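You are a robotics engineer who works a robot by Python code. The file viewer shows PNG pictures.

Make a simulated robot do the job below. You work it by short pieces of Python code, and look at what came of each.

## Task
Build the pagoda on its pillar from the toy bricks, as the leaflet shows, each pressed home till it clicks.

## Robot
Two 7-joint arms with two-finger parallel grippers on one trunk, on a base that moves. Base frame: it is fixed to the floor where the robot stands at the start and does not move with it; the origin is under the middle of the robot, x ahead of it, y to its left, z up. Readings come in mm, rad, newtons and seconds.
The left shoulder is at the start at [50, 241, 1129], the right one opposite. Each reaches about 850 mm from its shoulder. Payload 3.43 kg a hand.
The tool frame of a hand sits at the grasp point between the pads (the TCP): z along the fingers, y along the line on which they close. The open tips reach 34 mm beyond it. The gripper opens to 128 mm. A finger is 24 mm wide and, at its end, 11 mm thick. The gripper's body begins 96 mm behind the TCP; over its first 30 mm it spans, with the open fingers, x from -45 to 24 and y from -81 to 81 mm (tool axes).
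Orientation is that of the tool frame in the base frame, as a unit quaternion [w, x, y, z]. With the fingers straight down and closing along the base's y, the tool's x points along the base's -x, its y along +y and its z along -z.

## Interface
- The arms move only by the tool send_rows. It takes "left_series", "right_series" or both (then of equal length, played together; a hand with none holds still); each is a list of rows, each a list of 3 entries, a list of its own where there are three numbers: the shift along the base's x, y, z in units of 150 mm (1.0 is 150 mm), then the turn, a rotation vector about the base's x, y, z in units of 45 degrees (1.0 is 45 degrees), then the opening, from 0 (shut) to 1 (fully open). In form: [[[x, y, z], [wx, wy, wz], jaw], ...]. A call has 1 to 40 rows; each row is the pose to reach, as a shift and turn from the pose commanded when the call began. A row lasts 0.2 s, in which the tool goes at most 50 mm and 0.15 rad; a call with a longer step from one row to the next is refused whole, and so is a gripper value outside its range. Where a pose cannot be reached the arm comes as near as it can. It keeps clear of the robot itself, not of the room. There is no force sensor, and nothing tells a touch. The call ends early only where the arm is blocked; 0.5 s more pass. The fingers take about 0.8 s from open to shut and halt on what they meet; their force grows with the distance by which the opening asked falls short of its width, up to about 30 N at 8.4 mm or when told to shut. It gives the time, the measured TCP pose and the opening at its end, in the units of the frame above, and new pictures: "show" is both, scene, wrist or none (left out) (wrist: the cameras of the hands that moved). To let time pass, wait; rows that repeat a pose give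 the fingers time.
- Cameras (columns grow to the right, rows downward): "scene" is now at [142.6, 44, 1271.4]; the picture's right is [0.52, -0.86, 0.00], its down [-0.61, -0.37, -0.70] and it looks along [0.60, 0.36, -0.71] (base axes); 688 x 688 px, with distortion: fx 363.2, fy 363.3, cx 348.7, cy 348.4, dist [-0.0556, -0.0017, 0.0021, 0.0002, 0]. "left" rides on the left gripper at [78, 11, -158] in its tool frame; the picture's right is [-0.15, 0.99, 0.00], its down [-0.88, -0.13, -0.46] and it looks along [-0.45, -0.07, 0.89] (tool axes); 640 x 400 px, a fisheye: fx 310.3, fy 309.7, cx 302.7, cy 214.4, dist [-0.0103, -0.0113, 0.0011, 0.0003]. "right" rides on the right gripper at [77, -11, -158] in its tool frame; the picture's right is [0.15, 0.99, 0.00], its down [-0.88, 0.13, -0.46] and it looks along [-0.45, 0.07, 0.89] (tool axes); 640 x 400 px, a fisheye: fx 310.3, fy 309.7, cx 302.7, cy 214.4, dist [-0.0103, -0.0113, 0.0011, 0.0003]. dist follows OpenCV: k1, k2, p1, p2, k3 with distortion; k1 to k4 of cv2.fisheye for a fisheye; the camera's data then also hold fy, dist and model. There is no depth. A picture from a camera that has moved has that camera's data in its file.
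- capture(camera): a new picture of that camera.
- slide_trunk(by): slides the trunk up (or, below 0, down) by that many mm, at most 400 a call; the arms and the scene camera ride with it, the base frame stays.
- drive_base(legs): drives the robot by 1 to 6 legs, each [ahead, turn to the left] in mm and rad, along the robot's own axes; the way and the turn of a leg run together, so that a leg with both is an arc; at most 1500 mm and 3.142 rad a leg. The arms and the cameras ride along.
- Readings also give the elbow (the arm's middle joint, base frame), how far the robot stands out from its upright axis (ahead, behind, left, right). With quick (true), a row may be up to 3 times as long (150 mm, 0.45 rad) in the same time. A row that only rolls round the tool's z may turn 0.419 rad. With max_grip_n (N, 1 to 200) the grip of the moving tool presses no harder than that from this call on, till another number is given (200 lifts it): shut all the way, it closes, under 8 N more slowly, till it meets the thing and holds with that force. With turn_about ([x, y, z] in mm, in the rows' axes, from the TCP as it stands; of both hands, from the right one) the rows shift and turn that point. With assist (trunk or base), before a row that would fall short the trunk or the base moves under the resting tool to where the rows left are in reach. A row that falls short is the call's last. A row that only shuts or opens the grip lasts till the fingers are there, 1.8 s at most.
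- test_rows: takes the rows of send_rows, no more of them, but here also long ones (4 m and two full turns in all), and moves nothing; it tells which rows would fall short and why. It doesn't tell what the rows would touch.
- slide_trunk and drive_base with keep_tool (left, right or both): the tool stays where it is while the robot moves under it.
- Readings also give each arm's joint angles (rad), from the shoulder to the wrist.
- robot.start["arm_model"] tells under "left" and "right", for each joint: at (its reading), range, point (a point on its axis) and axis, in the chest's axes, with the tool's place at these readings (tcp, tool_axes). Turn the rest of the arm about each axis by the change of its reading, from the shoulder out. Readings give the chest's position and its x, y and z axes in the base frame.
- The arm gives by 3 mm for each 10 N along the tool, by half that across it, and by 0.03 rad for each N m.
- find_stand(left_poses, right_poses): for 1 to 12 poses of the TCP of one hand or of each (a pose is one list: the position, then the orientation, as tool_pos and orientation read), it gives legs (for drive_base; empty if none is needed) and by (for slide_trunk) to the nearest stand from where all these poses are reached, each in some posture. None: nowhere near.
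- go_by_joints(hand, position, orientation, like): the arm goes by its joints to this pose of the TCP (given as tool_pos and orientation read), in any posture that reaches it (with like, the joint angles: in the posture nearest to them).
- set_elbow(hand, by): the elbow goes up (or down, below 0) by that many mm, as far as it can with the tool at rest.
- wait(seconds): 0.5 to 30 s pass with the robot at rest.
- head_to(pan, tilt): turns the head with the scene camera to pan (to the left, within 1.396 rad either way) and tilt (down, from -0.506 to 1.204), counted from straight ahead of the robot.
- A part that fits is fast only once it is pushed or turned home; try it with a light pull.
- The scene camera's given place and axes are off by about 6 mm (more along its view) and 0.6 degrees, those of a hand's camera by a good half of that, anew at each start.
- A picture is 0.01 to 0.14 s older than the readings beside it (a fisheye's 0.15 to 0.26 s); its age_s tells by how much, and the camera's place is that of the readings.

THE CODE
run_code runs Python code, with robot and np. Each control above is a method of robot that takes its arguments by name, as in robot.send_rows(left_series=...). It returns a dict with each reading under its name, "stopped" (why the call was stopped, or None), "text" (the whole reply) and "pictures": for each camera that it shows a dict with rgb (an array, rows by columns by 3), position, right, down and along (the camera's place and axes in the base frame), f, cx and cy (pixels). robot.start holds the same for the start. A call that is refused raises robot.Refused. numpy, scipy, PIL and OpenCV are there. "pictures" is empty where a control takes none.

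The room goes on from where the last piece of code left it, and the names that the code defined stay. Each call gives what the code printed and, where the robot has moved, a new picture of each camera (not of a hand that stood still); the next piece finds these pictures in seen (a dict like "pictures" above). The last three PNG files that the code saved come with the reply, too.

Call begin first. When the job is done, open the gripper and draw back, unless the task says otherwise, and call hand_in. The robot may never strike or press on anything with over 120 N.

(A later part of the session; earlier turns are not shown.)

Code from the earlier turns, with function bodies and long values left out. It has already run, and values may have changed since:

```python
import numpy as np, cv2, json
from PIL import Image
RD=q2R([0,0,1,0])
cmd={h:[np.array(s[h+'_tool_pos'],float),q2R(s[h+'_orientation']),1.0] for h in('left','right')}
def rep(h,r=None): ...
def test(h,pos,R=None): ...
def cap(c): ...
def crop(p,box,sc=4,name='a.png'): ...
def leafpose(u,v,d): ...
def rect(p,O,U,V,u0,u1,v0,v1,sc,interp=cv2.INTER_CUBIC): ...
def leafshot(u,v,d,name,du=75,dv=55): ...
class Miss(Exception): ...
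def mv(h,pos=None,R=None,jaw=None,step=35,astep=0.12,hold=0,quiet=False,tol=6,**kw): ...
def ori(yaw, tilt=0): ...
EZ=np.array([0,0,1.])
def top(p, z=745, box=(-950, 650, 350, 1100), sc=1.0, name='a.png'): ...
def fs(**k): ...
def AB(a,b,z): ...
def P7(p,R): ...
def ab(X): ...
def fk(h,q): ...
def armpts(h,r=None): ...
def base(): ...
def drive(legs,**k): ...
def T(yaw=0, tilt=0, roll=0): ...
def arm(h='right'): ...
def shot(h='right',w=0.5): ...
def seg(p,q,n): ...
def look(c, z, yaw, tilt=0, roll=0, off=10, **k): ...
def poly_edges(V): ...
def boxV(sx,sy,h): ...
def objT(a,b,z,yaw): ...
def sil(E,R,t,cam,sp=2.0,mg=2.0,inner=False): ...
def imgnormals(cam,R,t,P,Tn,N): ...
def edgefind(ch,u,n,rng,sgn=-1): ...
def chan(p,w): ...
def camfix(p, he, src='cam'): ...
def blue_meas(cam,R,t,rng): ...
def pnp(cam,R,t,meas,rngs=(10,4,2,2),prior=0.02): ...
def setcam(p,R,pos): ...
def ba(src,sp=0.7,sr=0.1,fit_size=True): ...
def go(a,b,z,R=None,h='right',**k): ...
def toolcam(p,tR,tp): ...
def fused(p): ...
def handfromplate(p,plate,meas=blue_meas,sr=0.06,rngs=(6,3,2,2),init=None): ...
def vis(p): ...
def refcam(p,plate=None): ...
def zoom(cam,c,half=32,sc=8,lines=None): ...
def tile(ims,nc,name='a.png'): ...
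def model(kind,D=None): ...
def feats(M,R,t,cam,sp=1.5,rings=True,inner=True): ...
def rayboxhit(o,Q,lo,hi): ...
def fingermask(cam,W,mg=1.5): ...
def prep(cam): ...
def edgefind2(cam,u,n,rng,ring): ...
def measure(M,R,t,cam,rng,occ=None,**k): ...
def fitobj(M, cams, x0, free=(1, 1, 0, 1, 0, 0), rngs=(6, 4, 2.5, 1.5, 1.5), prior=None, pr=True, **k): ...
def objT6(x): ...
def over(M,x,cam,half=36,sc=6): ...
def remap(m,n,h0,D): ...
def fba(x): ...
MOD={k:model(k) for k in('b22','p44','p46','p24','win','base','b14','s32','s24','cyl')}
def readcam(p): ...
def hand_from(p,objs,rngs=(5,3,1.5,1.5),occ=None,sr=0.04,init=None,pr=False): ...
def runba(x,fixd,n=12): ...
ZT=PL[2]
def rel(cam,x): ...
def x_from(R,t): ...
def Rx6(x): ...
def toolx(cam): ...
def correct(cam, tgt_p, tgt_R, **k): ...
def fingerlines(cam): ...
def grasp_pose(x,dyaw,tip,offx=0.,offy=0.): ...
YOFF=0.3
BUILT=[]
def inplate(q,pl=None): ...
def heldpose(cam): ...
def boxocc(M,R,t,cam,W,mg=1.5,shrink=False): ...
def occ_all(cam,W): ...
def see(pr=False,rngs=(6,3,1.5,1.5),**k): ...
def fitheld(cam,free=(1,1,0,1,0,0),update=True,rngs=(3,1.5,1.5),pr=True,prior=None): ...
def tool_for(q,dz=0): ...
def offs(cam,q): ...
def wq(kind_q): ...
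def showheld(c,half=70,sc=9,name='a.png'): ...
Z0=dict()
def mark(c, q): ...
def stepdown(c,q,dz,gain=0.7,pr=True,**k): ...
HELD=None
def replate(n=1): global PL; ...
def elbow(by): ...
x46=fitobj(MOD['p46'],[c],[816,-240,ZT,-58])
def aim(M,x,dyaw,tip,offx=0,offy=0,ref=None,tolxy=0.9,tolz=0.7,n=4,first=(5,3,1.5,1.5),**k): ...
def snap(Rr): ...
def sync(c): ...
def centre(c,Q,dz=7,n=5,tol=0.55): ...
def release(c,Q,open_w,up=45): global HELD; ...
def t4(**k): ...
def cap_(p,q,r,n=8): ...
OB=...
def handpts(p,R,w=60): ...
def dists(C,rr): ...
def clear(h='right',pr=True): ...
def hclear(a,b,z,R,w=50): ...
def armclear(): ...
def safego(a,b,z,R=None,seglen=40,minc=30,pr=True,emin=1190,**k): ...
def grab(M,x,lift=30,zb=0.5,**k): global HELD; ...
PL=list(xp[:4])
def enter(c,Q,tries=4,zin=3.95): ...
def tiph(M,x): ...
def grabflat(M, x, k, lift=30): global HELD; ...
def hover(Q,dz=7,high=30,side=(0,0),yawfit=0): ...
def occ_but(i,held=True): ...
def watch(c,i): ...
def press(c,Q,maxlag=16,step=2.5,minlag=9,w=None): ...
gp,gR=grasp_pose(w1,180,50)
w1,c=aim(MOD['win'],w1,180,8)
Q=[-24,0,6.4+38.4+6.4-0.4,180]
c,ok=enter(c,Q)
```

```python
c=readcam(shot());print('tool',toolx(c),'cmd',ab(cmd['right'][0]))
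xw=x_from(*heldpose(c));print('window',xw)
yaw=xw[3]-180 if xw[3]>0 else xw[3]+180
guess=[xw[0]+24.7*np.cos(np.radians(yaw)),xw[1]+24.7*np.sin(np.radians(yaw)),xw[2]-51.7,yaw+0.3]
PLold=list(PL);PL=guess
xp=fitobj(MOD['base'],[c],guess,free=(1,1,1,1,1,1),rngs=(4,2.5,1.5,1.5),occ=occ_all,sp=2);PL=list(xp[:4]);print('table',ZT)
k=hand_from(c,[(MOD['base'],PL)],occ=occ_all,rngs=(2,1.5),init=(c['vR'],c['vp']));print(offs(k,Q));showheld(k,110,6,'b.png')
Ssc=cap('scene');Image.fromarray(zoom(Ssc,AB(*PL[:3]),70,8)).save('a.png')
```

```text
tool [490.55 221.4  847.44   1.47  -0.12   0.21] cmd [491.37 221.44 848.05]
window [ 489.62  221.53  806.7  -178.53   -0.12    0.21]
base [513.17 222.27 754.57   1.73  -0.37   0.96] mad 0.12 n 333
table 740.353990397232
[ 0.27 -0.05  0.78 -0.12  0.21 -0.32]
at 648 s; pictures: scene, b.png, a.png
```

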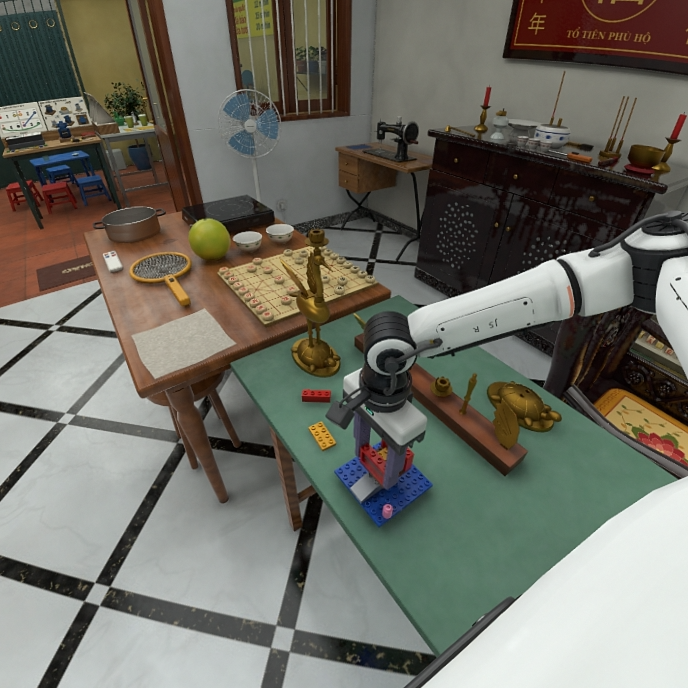

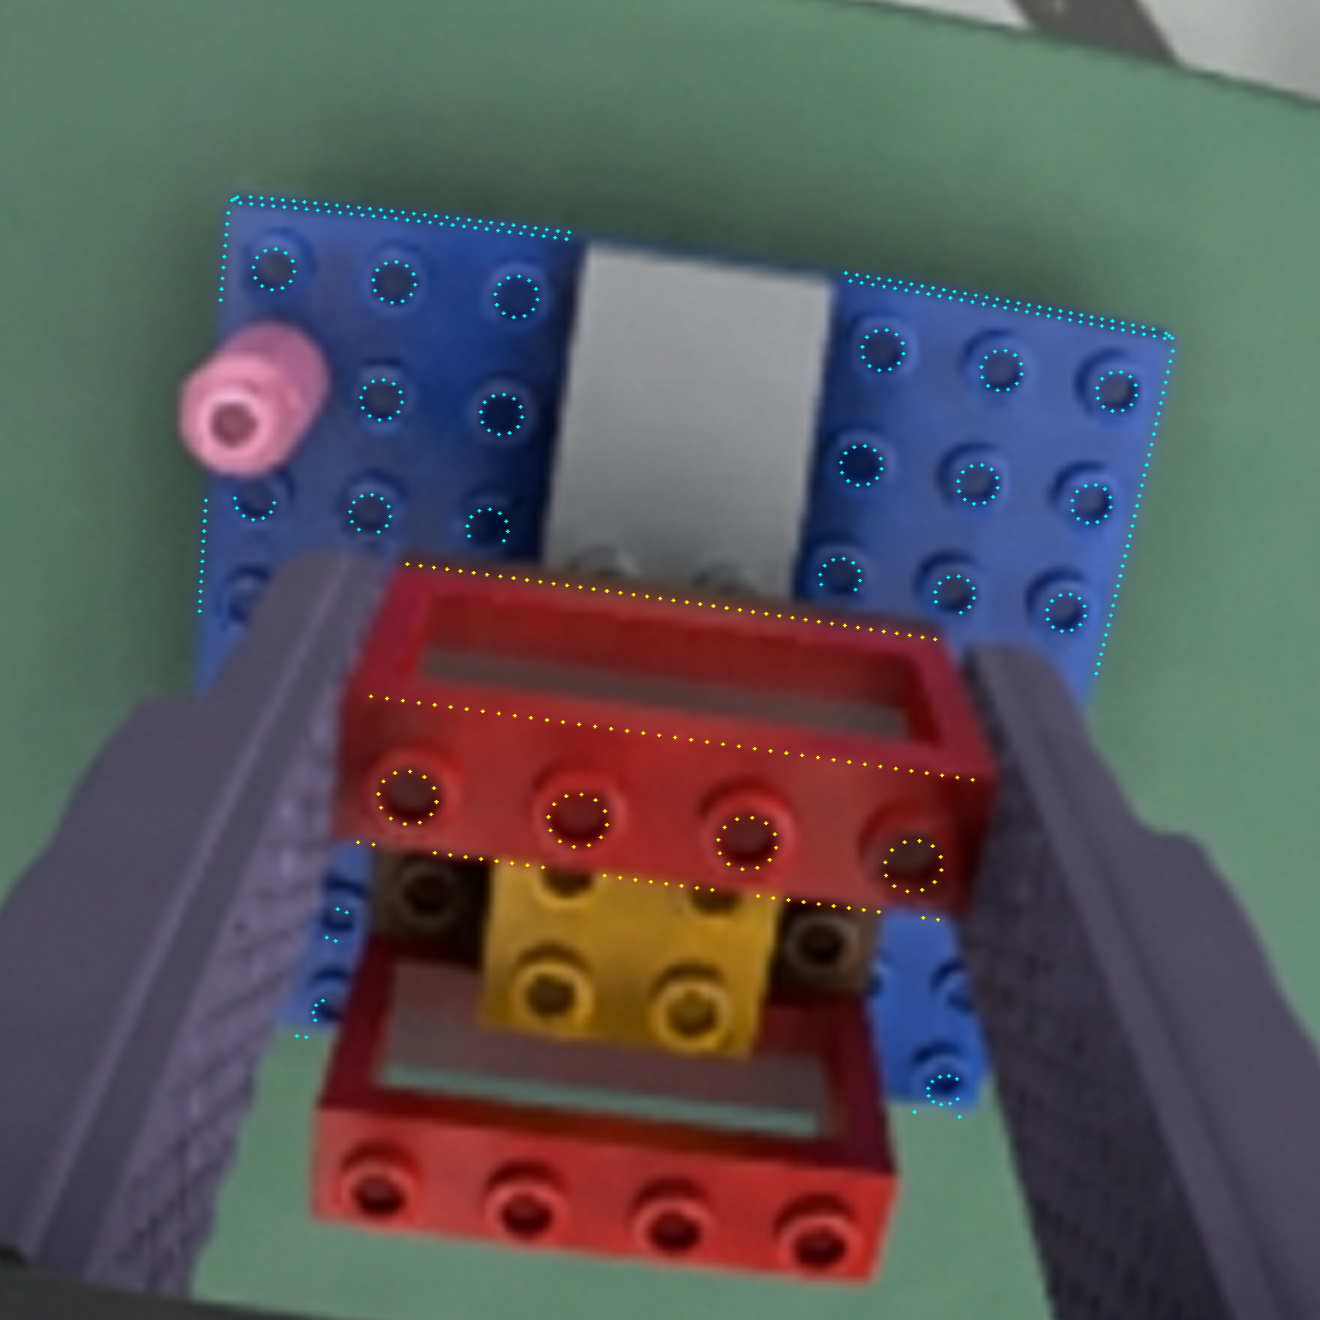

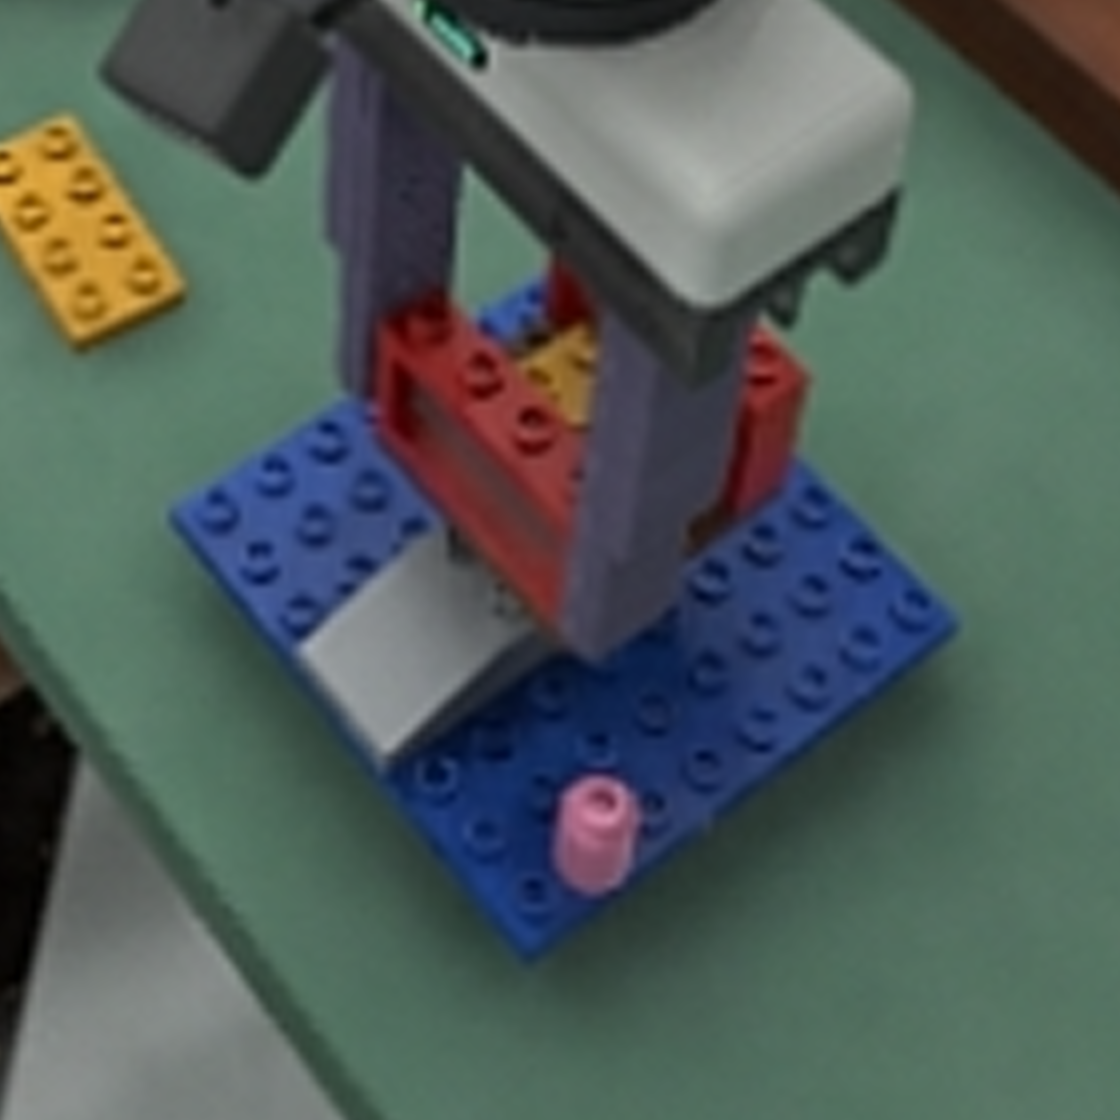

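```python
sync(c);p=cmd['right'][0].copy();p[2]=835.5
mv('right',p,T(toolx(c)[3]),step=3)
PL[2]=ZT
p[2]=832.5;mv('right',p,step=1.5)
c=replate();print(offs(c,Q),ab(c['dx'][3:]))
Z0['off']=833.2-0.8
for dz in (-2,-4,-5.5,-7): c=stepdown(c,Q,dz,gain=0)
fitheld(c,(1,1,1,1,1,1),False)
```

```text
right t=649.4 pos [416.3 339.8 835.4] err [-0.23 -1.02 -0.1 ] roterr(deg) [ 0.13 -0.1  -0.49] w 62.9 stop None
right t=650.2 pos [415.4 340.5 833.5] err [-1.13 -0.32  1.  ] roterr(deg) [ 0.15 -0.21 -0.49] w 62.9 stop None
base [513.7  221.89 740.35   1.22   0.     0.  ] mad 0.12 n 318
[-0.54 -0.31  1.12  0.16 -0.22 -0.28] [-0.02 -0.01  0.06]
aim -2.0 offs [-0.79 -0.18  1.11  0.12 -0.24 -0.3 ] lag 3.1 plate-vs-reading [ 1.49  0.7  -0.08] w 62.9 mad 0.12
aim -4.0 offs [-0.84 -0.13  0.94  0.09 -0.33 -0.36] lag 4.9 plate-vs-reading [1.51 0.74 0.03] w 62.9 mad 0.13
aim -5.5 offs [-0.86 -0.14  0.85  0.14 -0.4  -0.36] lag 6.3 plate-vs-reading [ 1.07  0.84 -0.07] w 62.9 mad 0.12
aim -7.0 offs [-0.92 -0.14  0.76  0.14 -0.43 -0.34] lag 7.8 plate-vs-reading [ 1.02  0.86 -0.09] w 62.9 mad 0.12
  in hand [ 0.18  0.76 42.27] turn vs before [-0.62 -0.02 -0.83]
at 654 s; pictures: scene, right
```

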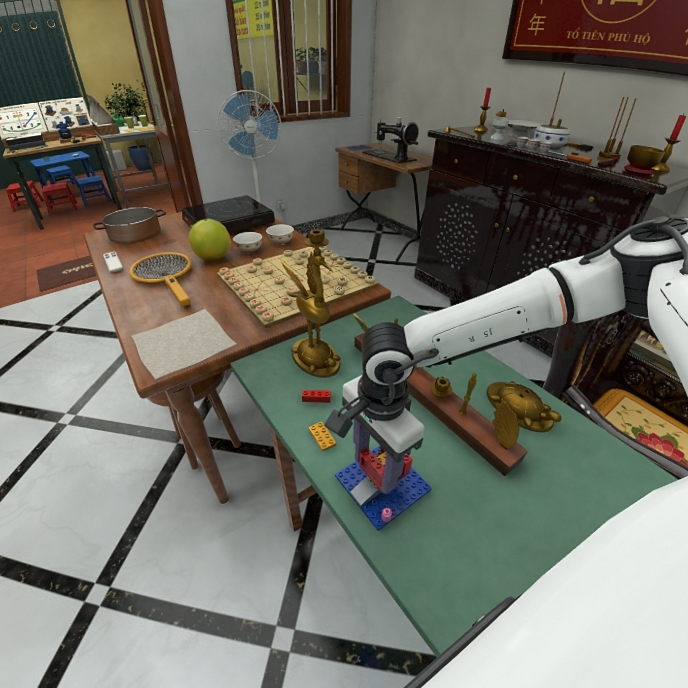

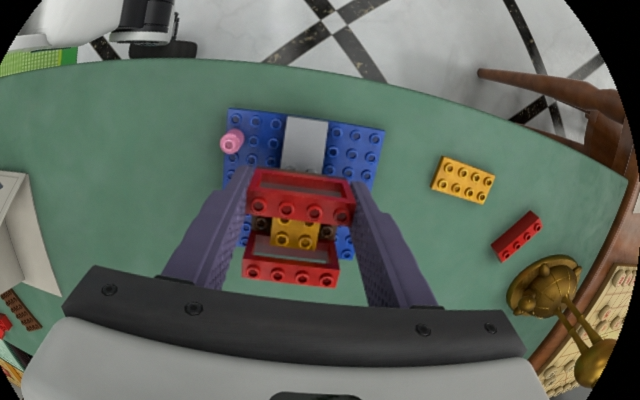

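```python
c=release(c,Q,80,up=60)
def lookat(ptz,dist,yaw,tilt,off=25,**k):
    R=T(yaw,tilt);P=AB(PL[0],PL[1],ptz)-R.apply([off,0,dist]);safego(*ab(P),R,**k)
V=[c]
safego(470,222,920,T(1,30),jaw=1.0)
for yaw,tilt in ((1,60),(45,60),(-35,55)):
    lookat(795,105,yaw,tilt);V.append(see(True))
def flip(im): return im[::-1,::-1].copy()
def views(V,name='a.png',half=75,sc=5,z=790): tile([flip(zoom(k,AB(PL[0],PL[1],z),half,sc)) for k in V],2,name)
views(V)
def occ_other(i):
    def f(cam,W):
        m=np.zeros(len(W),bool)
        for j,(M,q) in enumerate(BUILT):
            if j==i: continue
            R,t=Rx6(inplate(q));lo=M['V'].min(0)+0.6;hi=M['V'].max(0)-0.6
            m|=rayboxhit(R.inv().apply(cam['position']-t),R.inv().apply(W-t),lo,hi)
        return m
    return f
def report(V,idx=None):
    for i,(M,q) in enumerate(BUILT):
        if idx and i not in idx: continue
        try:
            x=fitobj(M,V,inplate(q),free=(1,1,1,0,0,0),rngs=(2,1.5),occ=occ_other(i),pr=False);d=x-inplate(q);print(i,M['kind'],'dx,dy %.2f %.2f'%tuple(d[:2]),'z %.2f'%(q[2]+d[2]))
        except Exception as e: print(i,'no fit',e)
report(V)
```

```text
aim -0.0 offs [-0.86 -0.16  0.92  0.18 -0.23 -0.34] lag 1.0 plate-vs-reading [ 2.48 -0.49  0.54] w 62.9 mad 0.11
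base [515.19 222.49 740.35   1.21   0.     0.  ] mad 0.14 n 447
at [470. 222. 919.] worst {'leaflet': 216, 'chair': 332, 'crane': 199, 'rack': 233} arm {'leaflet': 238, 'chair': 382, 'crane': 316, 'rack': 342} elbow [ 603.  133. 1264.] [1.803, 0.579, -2.149, 1.967, -1.691, 1.593, -0.251]
at [437. 224. 869.] worst {'leaflet': 250, 'chair': 444, 'crane': 249, 'rack': 249} arm {'leaflet': 255, 'chair': 506, 'crane': 306, 'rack': 347} elbow [ 453.  182. 1189.] [1.536, 0.065, -2.3, 1.553, -1.688, 1.881, -0.077]
hand fit: rot [ 0.03  0.01 -0.23] shift [0.69 0.48 0.9 ] mad 0.18 651
at [459. 168. 869.] worst {'leaflet': 196, 'chair': 476, 'crane': 276, 'rack': 201} arm {'leaflet': 253, 'chair': 491, 'crane': 303, 'rack': 339} elbow [ 469.  181. 1192.] [1.555, 0.103, -2.567, 2.244, -2.283, 1.911, 0.063]
hand fit: rot [-0.    0.02 -0.05] shift [0.63 0.25 1.28] mad 0.18 562
at [457. 266. 876.] worst {'leaflet': 233, 'chair': 468, 'crane': 176, 'rack': 200} arm {'leaflet': 249, 'chair': 487, 'crane': 248, 'rack': 319} elbow [ 468.  178. 1163.] [1.442, 0.12, -2.135, 0.953, -1.478, 1.976, -0.169]
hand fit: rot [ 0.02  0.02 -0.15] shift [-0.43  0.11  1.65] mad 0.19 598
0 b22 dx,dy -0.23 -0.09 z 6.57
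1 b22 dx,dy -0.06 -0.03 z 24.78
2 s32 dx,dy -0.15 0.03 z 6.76
3 cyl dx,dy -0.08 0.12 z 6.40
4 p44 dx,dy -0.79 -0.11 z 45.15
5 b22 dx,dy -0.85 -0.12 z 51.42
6 win dx,dy -0.93 -0.02 z 51.38
7 win dx,dy -0.58 -0.14 z 51.18
at 671 s; pictures: scene, right, a.png
```

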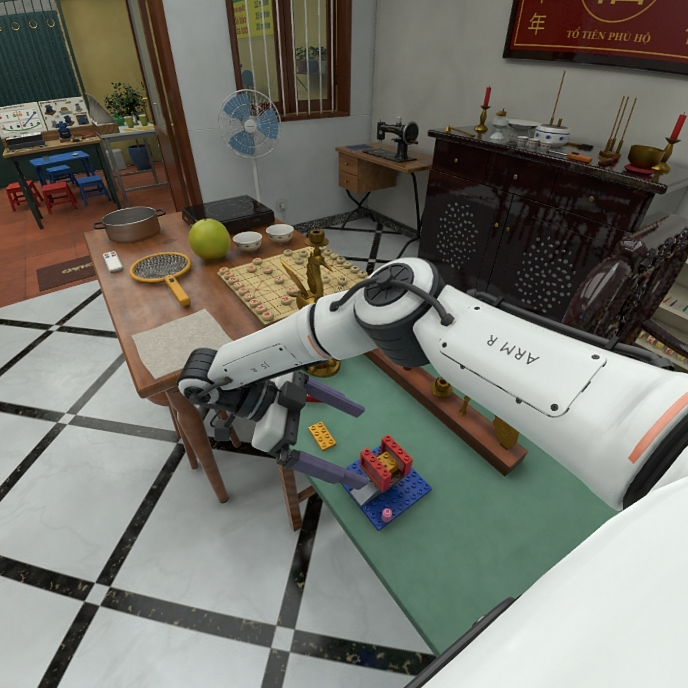

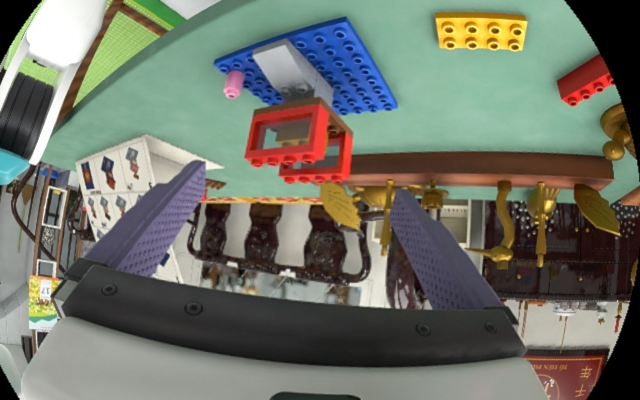

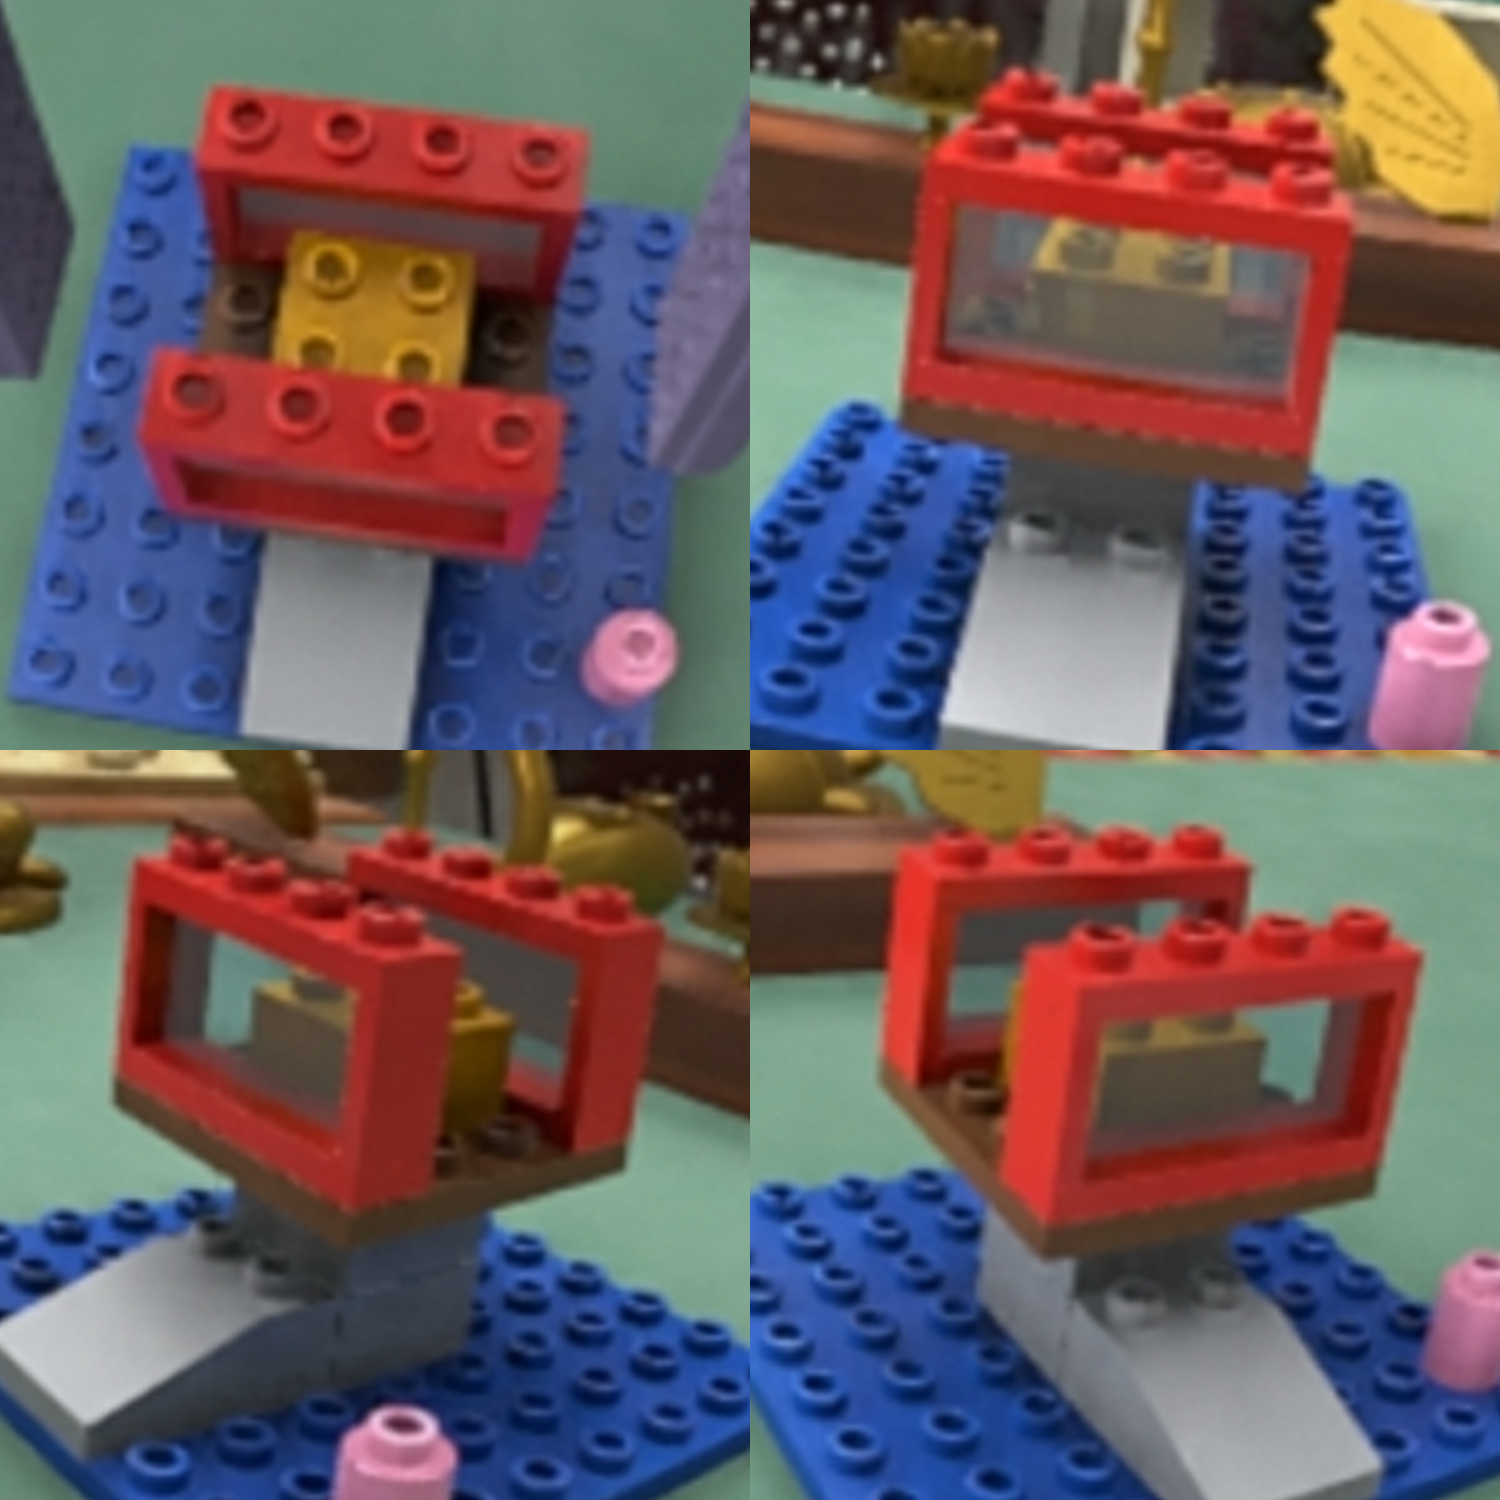

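```python
safego(470,222,920,T(1.2,25))
safego(PL[0],PL[1],900,T(PL[3]),jaw=0.0,pr=False)
c=see(True);sync(c);print('before',[watch(c,i) for i in (5,6,7)])
def thumb(px,py,ztop,lags=(3,7,11,14),dyaw=0,w=None):
    # press with the shut tips on stud tops at plate-frame (px,py), height ztop over the table
    x=inplate([px,py,ztop,dyaw]);R=T(x[3]);tp=AB(*x[:3])+EZ*34-R.apply([0,YOFF,0])
    c=see();correct(c,tp+EZ*12,R,quiet=True,step=10,tol=9);c=see();correct(c,tp+EZ*3,R,quiet=True,step=4,tol=9);c=see()
    e=tp-c['vp'];print('start',ab(e));p0=cmd['right'][0]+e
    for l in list(lags)+[-6]:
        mv('right',p0-EZ*l,quiet=True,step=3,tol=30);c=see();print(' aim -%.0f'%l,'tip',ab(c['vp']-tp),'mad %.2f'%c['mad'],[watch(c,i) for i in w] if w else '')
    return c
c=thumb(0,0,6.4+38.4+6.4+19.2+4.3,w=(6,7))
mv('right',cmd['right'][0]+[0,0,50],jaw=0,quiet=True,step=15)
mv('right',jaw=80/128,hold=3,quiet=True)
c=replate();sync(c);print('after',[watch(c,i) for i in (5,6,7)])
```

```text
at [469. 221. 920.] worst {'leaflet': 227, 'chair': 357, 'crane': 188, 'rack': 212} arm {'leaflet': 227, 'chair': 357, 'crane': 314, 'rack': 328} elbow [ 626.  119. 1253.] [1.765, 0.672, -2.072, 1.993, -1.719, 1.581, -0.307]
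hand fit: rot [ 0.   -0.   -0.08] shift [-0.17  0.44 -0.63] mad 0.11 404
before [array([-0.97, -0.1 , -0.35]), array([-0.05,  0.03, -0.  ]), array([-0.73, -0.04,  0.18])]
start [ 0.1  -0.42 -3.74]
 aim -3 tip [ 0.17  0.94 -0.58] mad 0.09 [array([ 0.08,  0.23, -0.2 ]), array([-0.23,  0.11,  0.3 ])]
 aim -7 tip [ 0.03  0.87 -0.62] mad 0.10 [array([-0.01,  0.25, -0.25]), array([-0.32,  0.1 ,  0.27])]
 aim -11 tip [-0.08  0.87 -0.66] mad 0.10 [array([-0.14,  0.28, -0.11]), array([-0.4 ,  0.1 ,  0.27])]
 aim -14 tip [-0.09  0.88 -0.68] mad 0.10 [array([ 0.09,  0.23, -0.57]), array([-0.38,  0.13,  0.25])]
 aim --6 tip [0.15 0.66 5.41] mad 0.11 [array([ 0.16,  0.13, -0.4 ]), array([-0.27, -0.04,  0.31])]
base [514.11 220.66 740.35   1.22   0.     0.  ] mad 0.13 n 365
after [array([-0.51,  0.14, -0.31]), array([-0.51,  0.23,  0.14]), array([-0.34,  0.07,  0.26])]
at 692 s; pictures: scene, right
```

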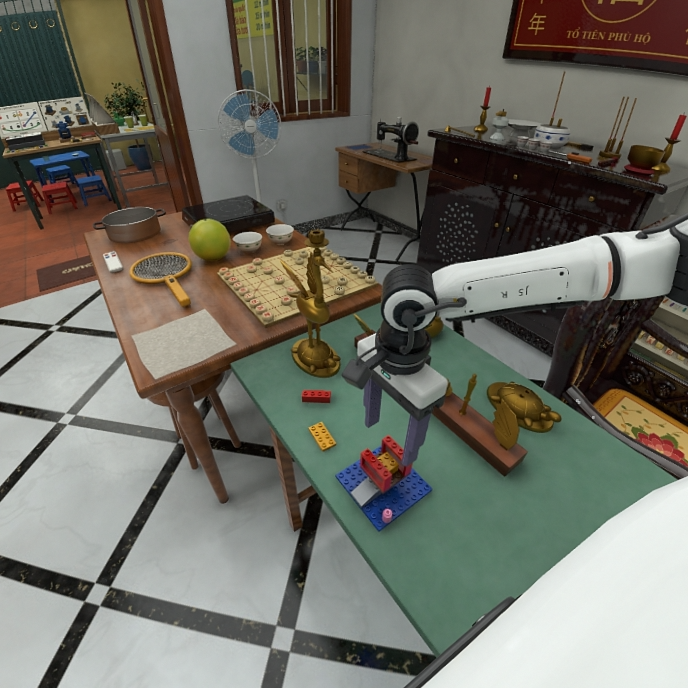

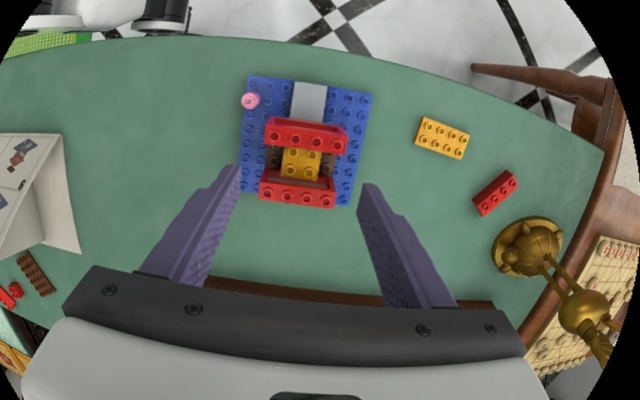

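```python
V=[]
for yaw,tilt in ((91,0),(91,25),(-89,0)):
    if yaw<0: safego(PL[0],PL[1],910,T(0),pr=False)
    lookat(800,100,yaw,tilt,off=15,pr=False,jaw=1.0);k=see(True);V.append(k)
    for i in (4,5,6,7):
        M,q=BUILT[i];x0=inplate(q);x=fitobj(M,[k],x0,free=(1,1,0,1,0,0),rngs=(2,1.5),occ=occ_other(i),pr=False);print('  ',i,M['kind'],(x-x0)[[0,1,3]])
report(V);views(V)
```

```text
hand fit: rot [ 0.    0.   -0.09] shift [-1.28  0.07 -0.22] mad 0.10 484
   4 p44 [-0.28 -0.23  0.23]
   5 b22 [-0.32 -0.09  0.37]
   6 win [-0.5   0.25  0.02]
   7 win [-0.28  0.01  0.28]
hand fit: rot [ 0.    0.   -0.06] shift [-0.99 -0.14  0.73] mad 0.10 559
   4 p44 [-0.34  0.12  0.52]
   5 b22 [-0.31  0.02  0.49]
   6 win [-0.51  0.61  0.26]
   7 win [-0.26  0.32  0.28]
hand fit: rot [ 0.   -0.   -0.06] shift [-1.17 -0.85  0.56] mad 0.10 511
   4 p44 [0.04 0.15 0.67]
   5 b22 [-0.41  0.15 -0.14]
   6 win [-0.49  0.11  0.21]
   7 win [-0.36 -0.01 -0.03]
0 b22 dx,dy 0.24 -0.00 z 6.40
1 b22 dx,dy 0.00 0.00 z 25.60
2 s32 dx,dy -0.12 -0.05 z 6.58
3 cyl dx,dy -0.05 0.07 z 6.26
4 p44 dx,dy -0.15 0.09 z 44.78
5 b22 dx,dy -0.37 0.04 z 51.10
6 win dx,dy -0.53 0.20 z 51.17
7 win dx,dy -0.25 0.04 z 51.04
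at 710 s; pictures: scene, right, a.png
```

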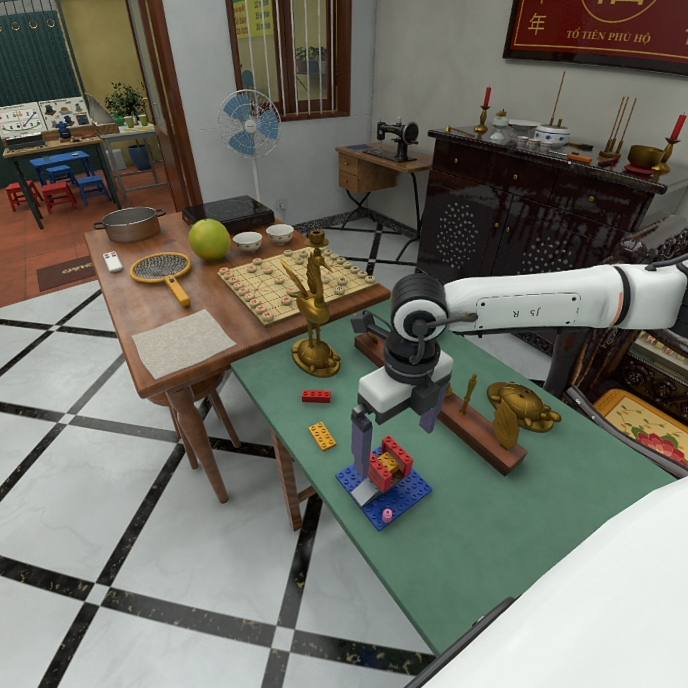

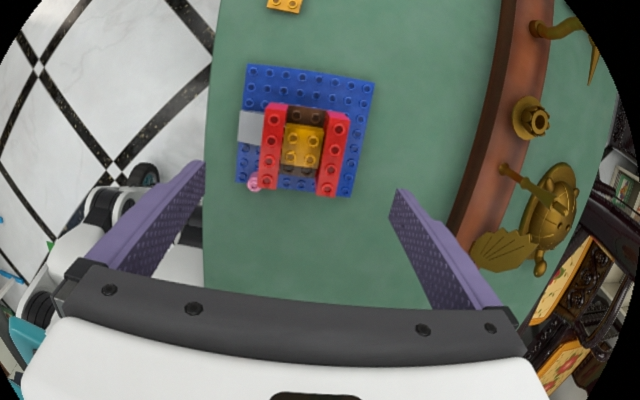

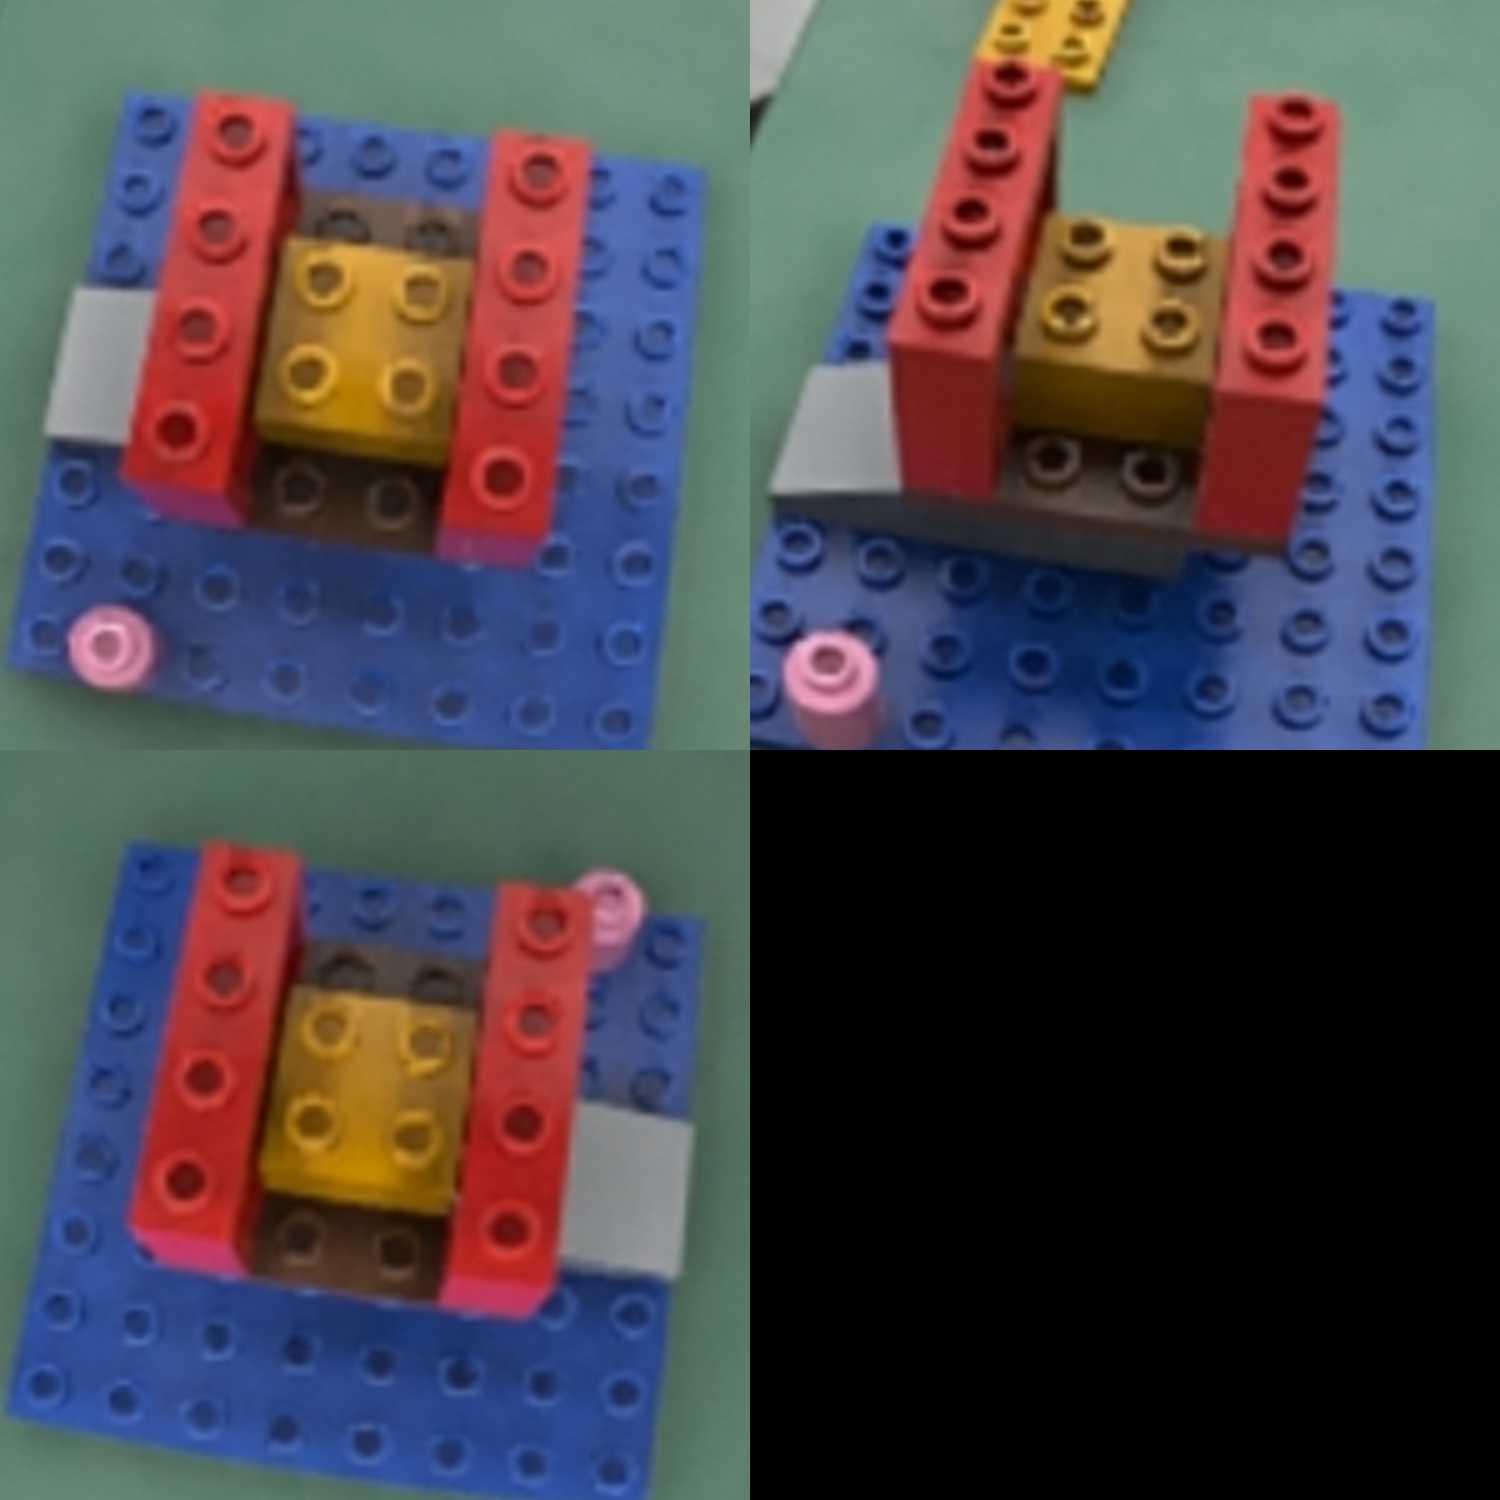

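```python
sync(V[-1])
safego(600,180,960,T(-58),jaw=112/128)
safego(800,40,1000,T(-58),emin=1230)
safego(860,-200,1080,T(-58),emin=1230)
c=readcam(shot());B2=c
safego(900,-200,1080,T(-148),emin=1230)
B3=readcam(shot());crop(B2,(0,0,640,330),2,'a.png');crop(B3,(0,0,640,330),2,'b.png')
for y in (-57.9,122.1,32.1,-147.9): print(y,hclear(815.6,-243.3,775,T(y),112))
```

```text
at [599. 181. 961.] worst {'leaflet': 141, 'chair': 289, 'crane': 200, 'rack': 85} arm {'leaflet': 145, 'chair': 311, 'crane': 386, 'rack': 301} elbow [ 749.  -80. 1209.] [1.482, 1.461, -1.536, 2.065, -1.6, 1.527, 0.024]
at [ 802.   41. 1000.] worst {'leaflet': 108, 'chair': 146, 'crane': 251, 'rack': 72} arm {'leaflet': 145, 'chair': 300, 'crane': 561, 'rack': 384} elbow [ 728. -249. 1213.] [1.566, 2.016, -1.485, 1.852, -1.546, 1.649, -0.742]
at [ 860. -199. 1081.] worst {'leaflet': 74, 'chair': 160, 'crane': 438, 'rack': 191} arm {'leaflet': 171, 'chair': 464, 'crane': 603, 'rack': 500} elbow [ 628. -375. 1238.] [1.48, 2.539, -1.25, 1.679, -1.464, 1.829, -1.412]
at [ 902. -200. 1079.] worst {'leaflet': 121, 'chair': 291, 'crane': 603, 'rack': 348} arm {'leaflet': 184, 'chair': 442, 'crane': 603, 'rack': 500} elbow [ 652. -352. 1256.] [1.393, 2.44, -1.274, 1.473, -1.449, 1.77, 0.056]
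-57.9 {'leaflet': 56, 'chair': 349, 'crane': 656, 'rack': 282}
122.1 {'leaflet': 61, 'chair': 338, 'crane': 707, 'rack': 266}
32.1 {'leaflet': 44, 'chair': 363, 'crane': 668, 'rack': 265}
-147.9 {'leaflet': 70, 'chair': 329, 'crane': 674, 'rack': 274}
at 732 s; pictures: scene, right, a.png, b.png
```

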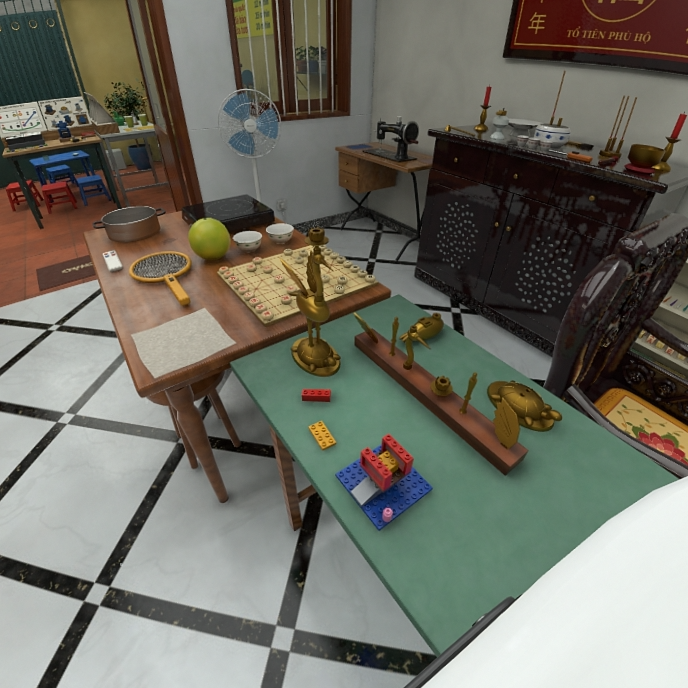

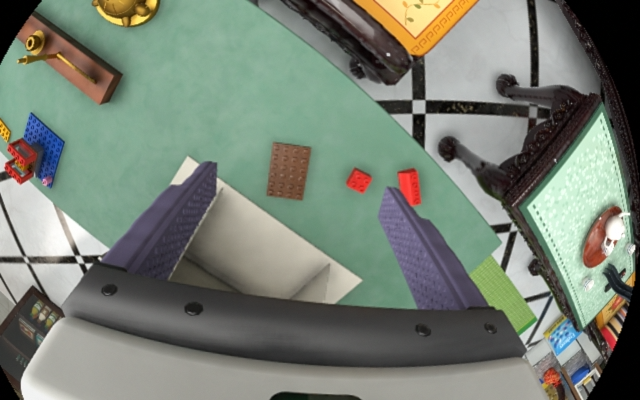

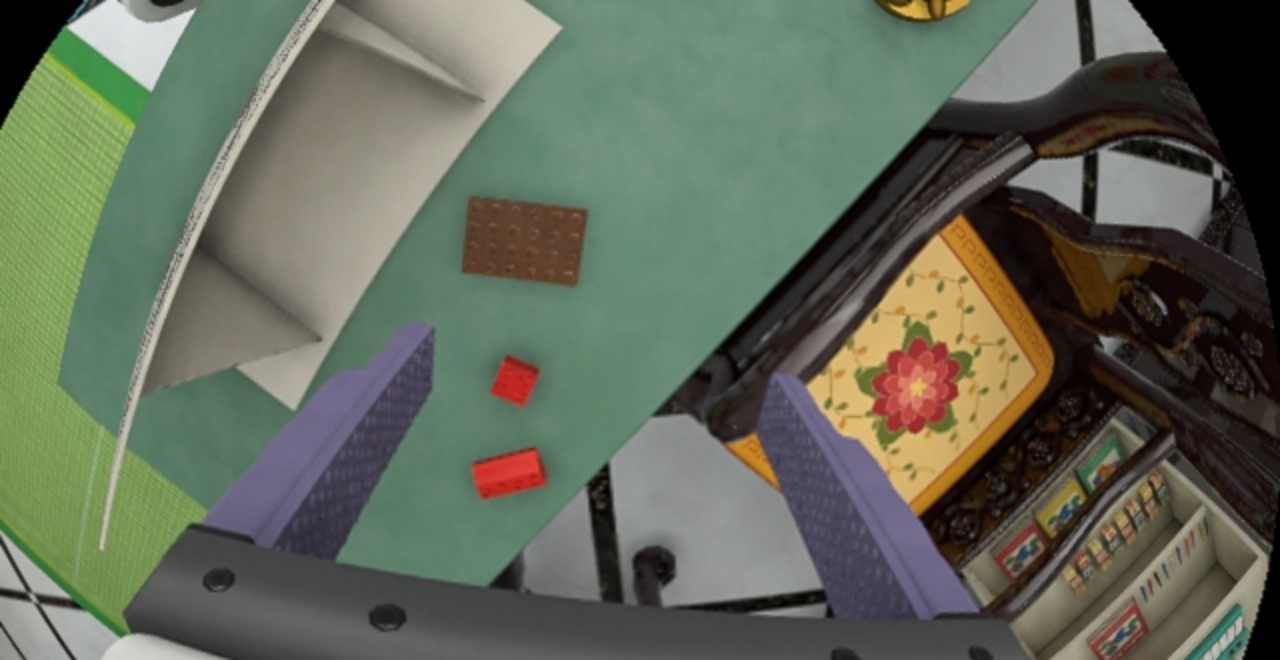

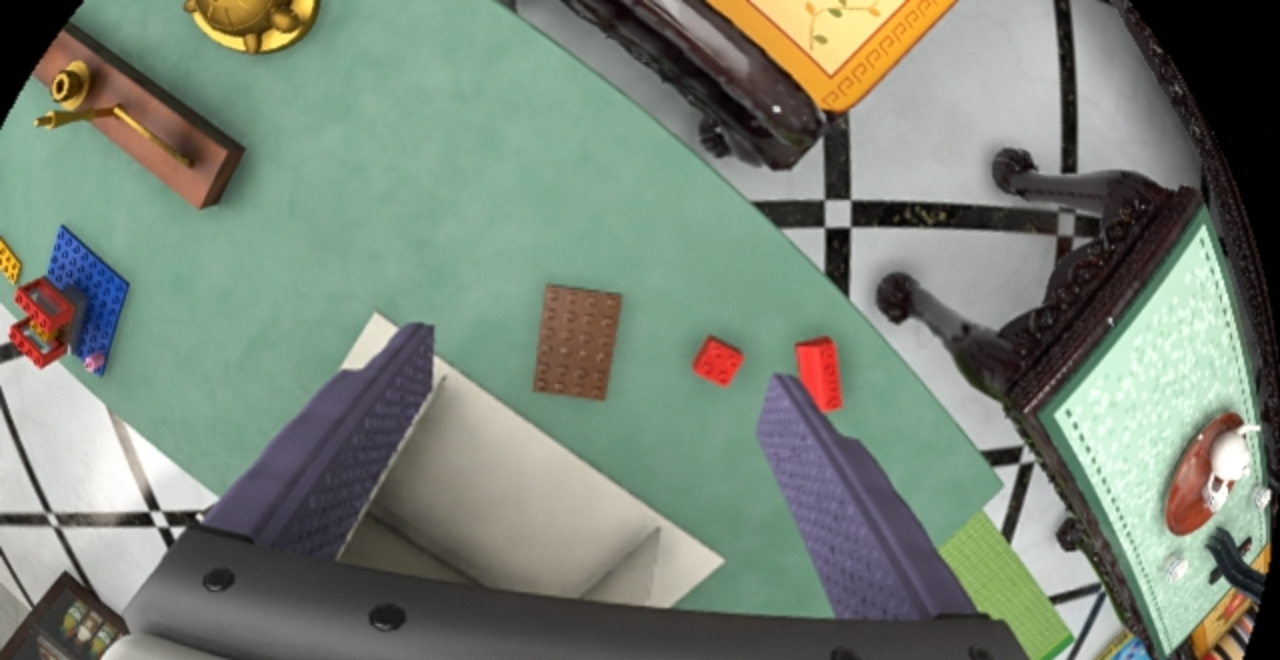

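```python
OB['leaflet']=np.vstack([OB['leaflet']]+[cap_([722,b_,742],[640,b_,945],3,12) for b_ in(-177,-432)])
sync(B3)
safego(840,-235,1060,T(-58),emin=1240)
elbow(40)
safego(820,-243,950,T(-58),emin=1240,seglen=30)
safego(818,-243,860,T(-58),emin=1230,seglen=30)
c=readcam(shot());x46=fitobj(MOD['p46'],[c],x46,rngs=(5,3,1.5,1.5));sync(c)
Image.fromarray(over(MOD['p46'],x46,c,80,7)).save('a.png')
```

```text
right t=737.1 pos [ 881.2   -0.2 1063.2] err [9.   9.38 3.2 ] roterr(deg) [  0.19   0.17 -15.  ] w 112.2 stop None
clock: 737.1
left_tool_pos: [-50.9, 91.9, 1138.7]
left_orientation: [0.001, 0.787, -0.617, 0.002]
left_width: 127.9
left_joint angles: [-0.244, 2.197, 0.81, 2.327, 2.34, -1.477, 1.051]
left_elbow: [-260.1, -123.9, 1388.5]
right_tool_pos: [881.2, -0.2, 1063.2]
right_orientation: [-0.002, 0.485, 0.875, 0.001]
right_width: 112.2
right_joint angles: [1.719, 2.564, -1.23, 1.702, -1.641, 2.002, -1.215]
right_elbow: [698.7, -203.1, 1176.1]
right hand out of reach, approached as far as the arm can: row 1 (row 1: joint 2, 6 at its end (1 is at the shoulder); short by 4.0 mm and 0.052 rad)
right joints allow a turn about the tool's z of: [4.189, -1.745]
trunk travel left (down, up): [-381.0, 21.0]
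robot x, y, heading: [235.8, -113.3, 1.812]
stands out: [318.0, 280.0, 553.0, 726.0]
chest position: [237.0, -115.8, 1206.9]
chest axes: [[-0.2392, 0.971, 0.0001], [-0.971, -0.2392, 0.0], [0.0, -0.0001, 1.0]]
head pan, tilt: [-0.6, 0.698]
Traceback (most recent call last):
  File "code82", line 4, in <module>
    safego(840,-235,1060,T(-58),emin=1240)
    ~~~~~~^^^^^^^^^^^^^^^^^^^^^^^^^^^^^^^^
  File "code52", line 13, in safego
    mv('right',p,Ri,quiet=True,tol=9,**k);cl=clear(pr=False)
    ~~^^^^^^^^^^^^^^^^^^^^^^^^^^^^^^^^^^^
  File "code10", line 21, in mv
    print(r['text']); resync(h); raise Miss()
                                 ^^^^^^^^^^^^
Miss
at 737 s; pictures: scene, right
```

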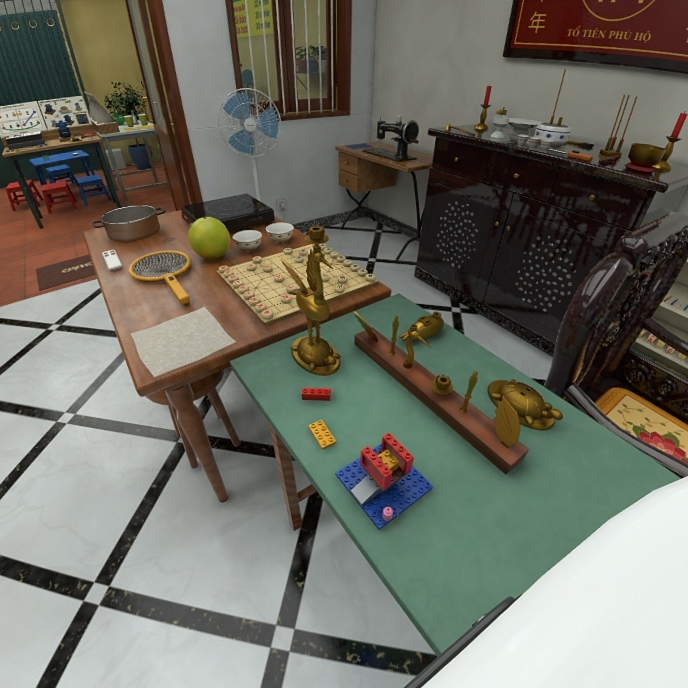

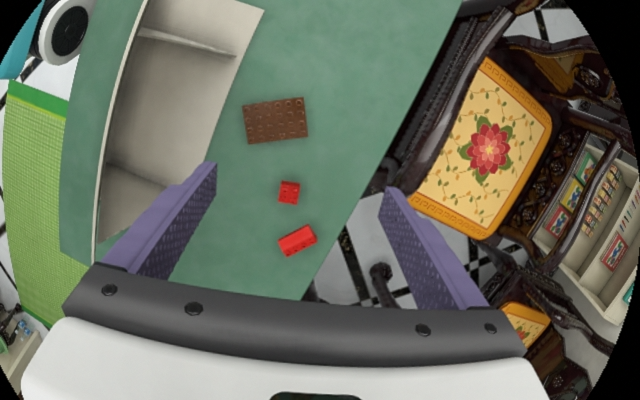

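```python
drive([[-230,0]]);sync(readcam(shot()));clear()
safego(850,-330,1050,T(-58),emin=1240)
safego(822,-243,1000,T(-58),emin=1260)
safego(818,-243,860,T(-58),emin=1250,seglen=30)
c=readcam(shot());x46=fitobj(MOD['p46'],[c],x46,rngs=(5,3,1.5,1.5));sync(c)
Image.fromarray(over(MOD['p46'],x46,c,80,7)).save('a.png')
```

```text
base(a,b),heading (array([ 197.37, -408.61]), np.float64(88.47617780062667)) None []
clear {'leaflet': 94, 'chair': 558, 'crane': 826, 'rack': 578} elbow [ 617. -613. 1175.] q [1.719, 2.562, -1.23, 1.7, -1.641, 2.0, -1.215]
at [ 848. -328. 1051.] worst {'leaflet': 96, 'chair': 427, 'crane': 766, 'rack': 442} arm {'leaflet': 160, 'chair': 580, 'crane': 826, 'rack': 637} elbow [ 670. -564. 1228.] [1.489, 2.327, -1.309, 1.759, -1.478, 1.756, -1.129]
at [ 821. -242. 1001.] worst {'leaflet': 69, 'chair': 350, 'crane': 667, 'rack': 343} arm {'leaflet': 149, 'chair': 510, 'crane': 822, 'rack': 573} elbow [ 705. -519. 1221.] [1.468, 2.147, -1.422, 1.831, -1.504, 1.616, -0.887]
at [ 819. -241.  862.] worst {'leaflet': 39, 'chair': 348, 'crane': 650, 'rack': 288} arm {'leaflet': 137, 'chair': 475, 'crane': 785, 'rack': 508} elbow [ 721. -446. 1295.] [0.724, 2.028, -1.492, 1.785, -1.311, 0.826, -0.904]
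p46 [ 816.06 -243.98  740.35  -57.93    0.      0.  ] mad 0.12 n 560
at 750 s; pictures: scene, right, left, a.png
```

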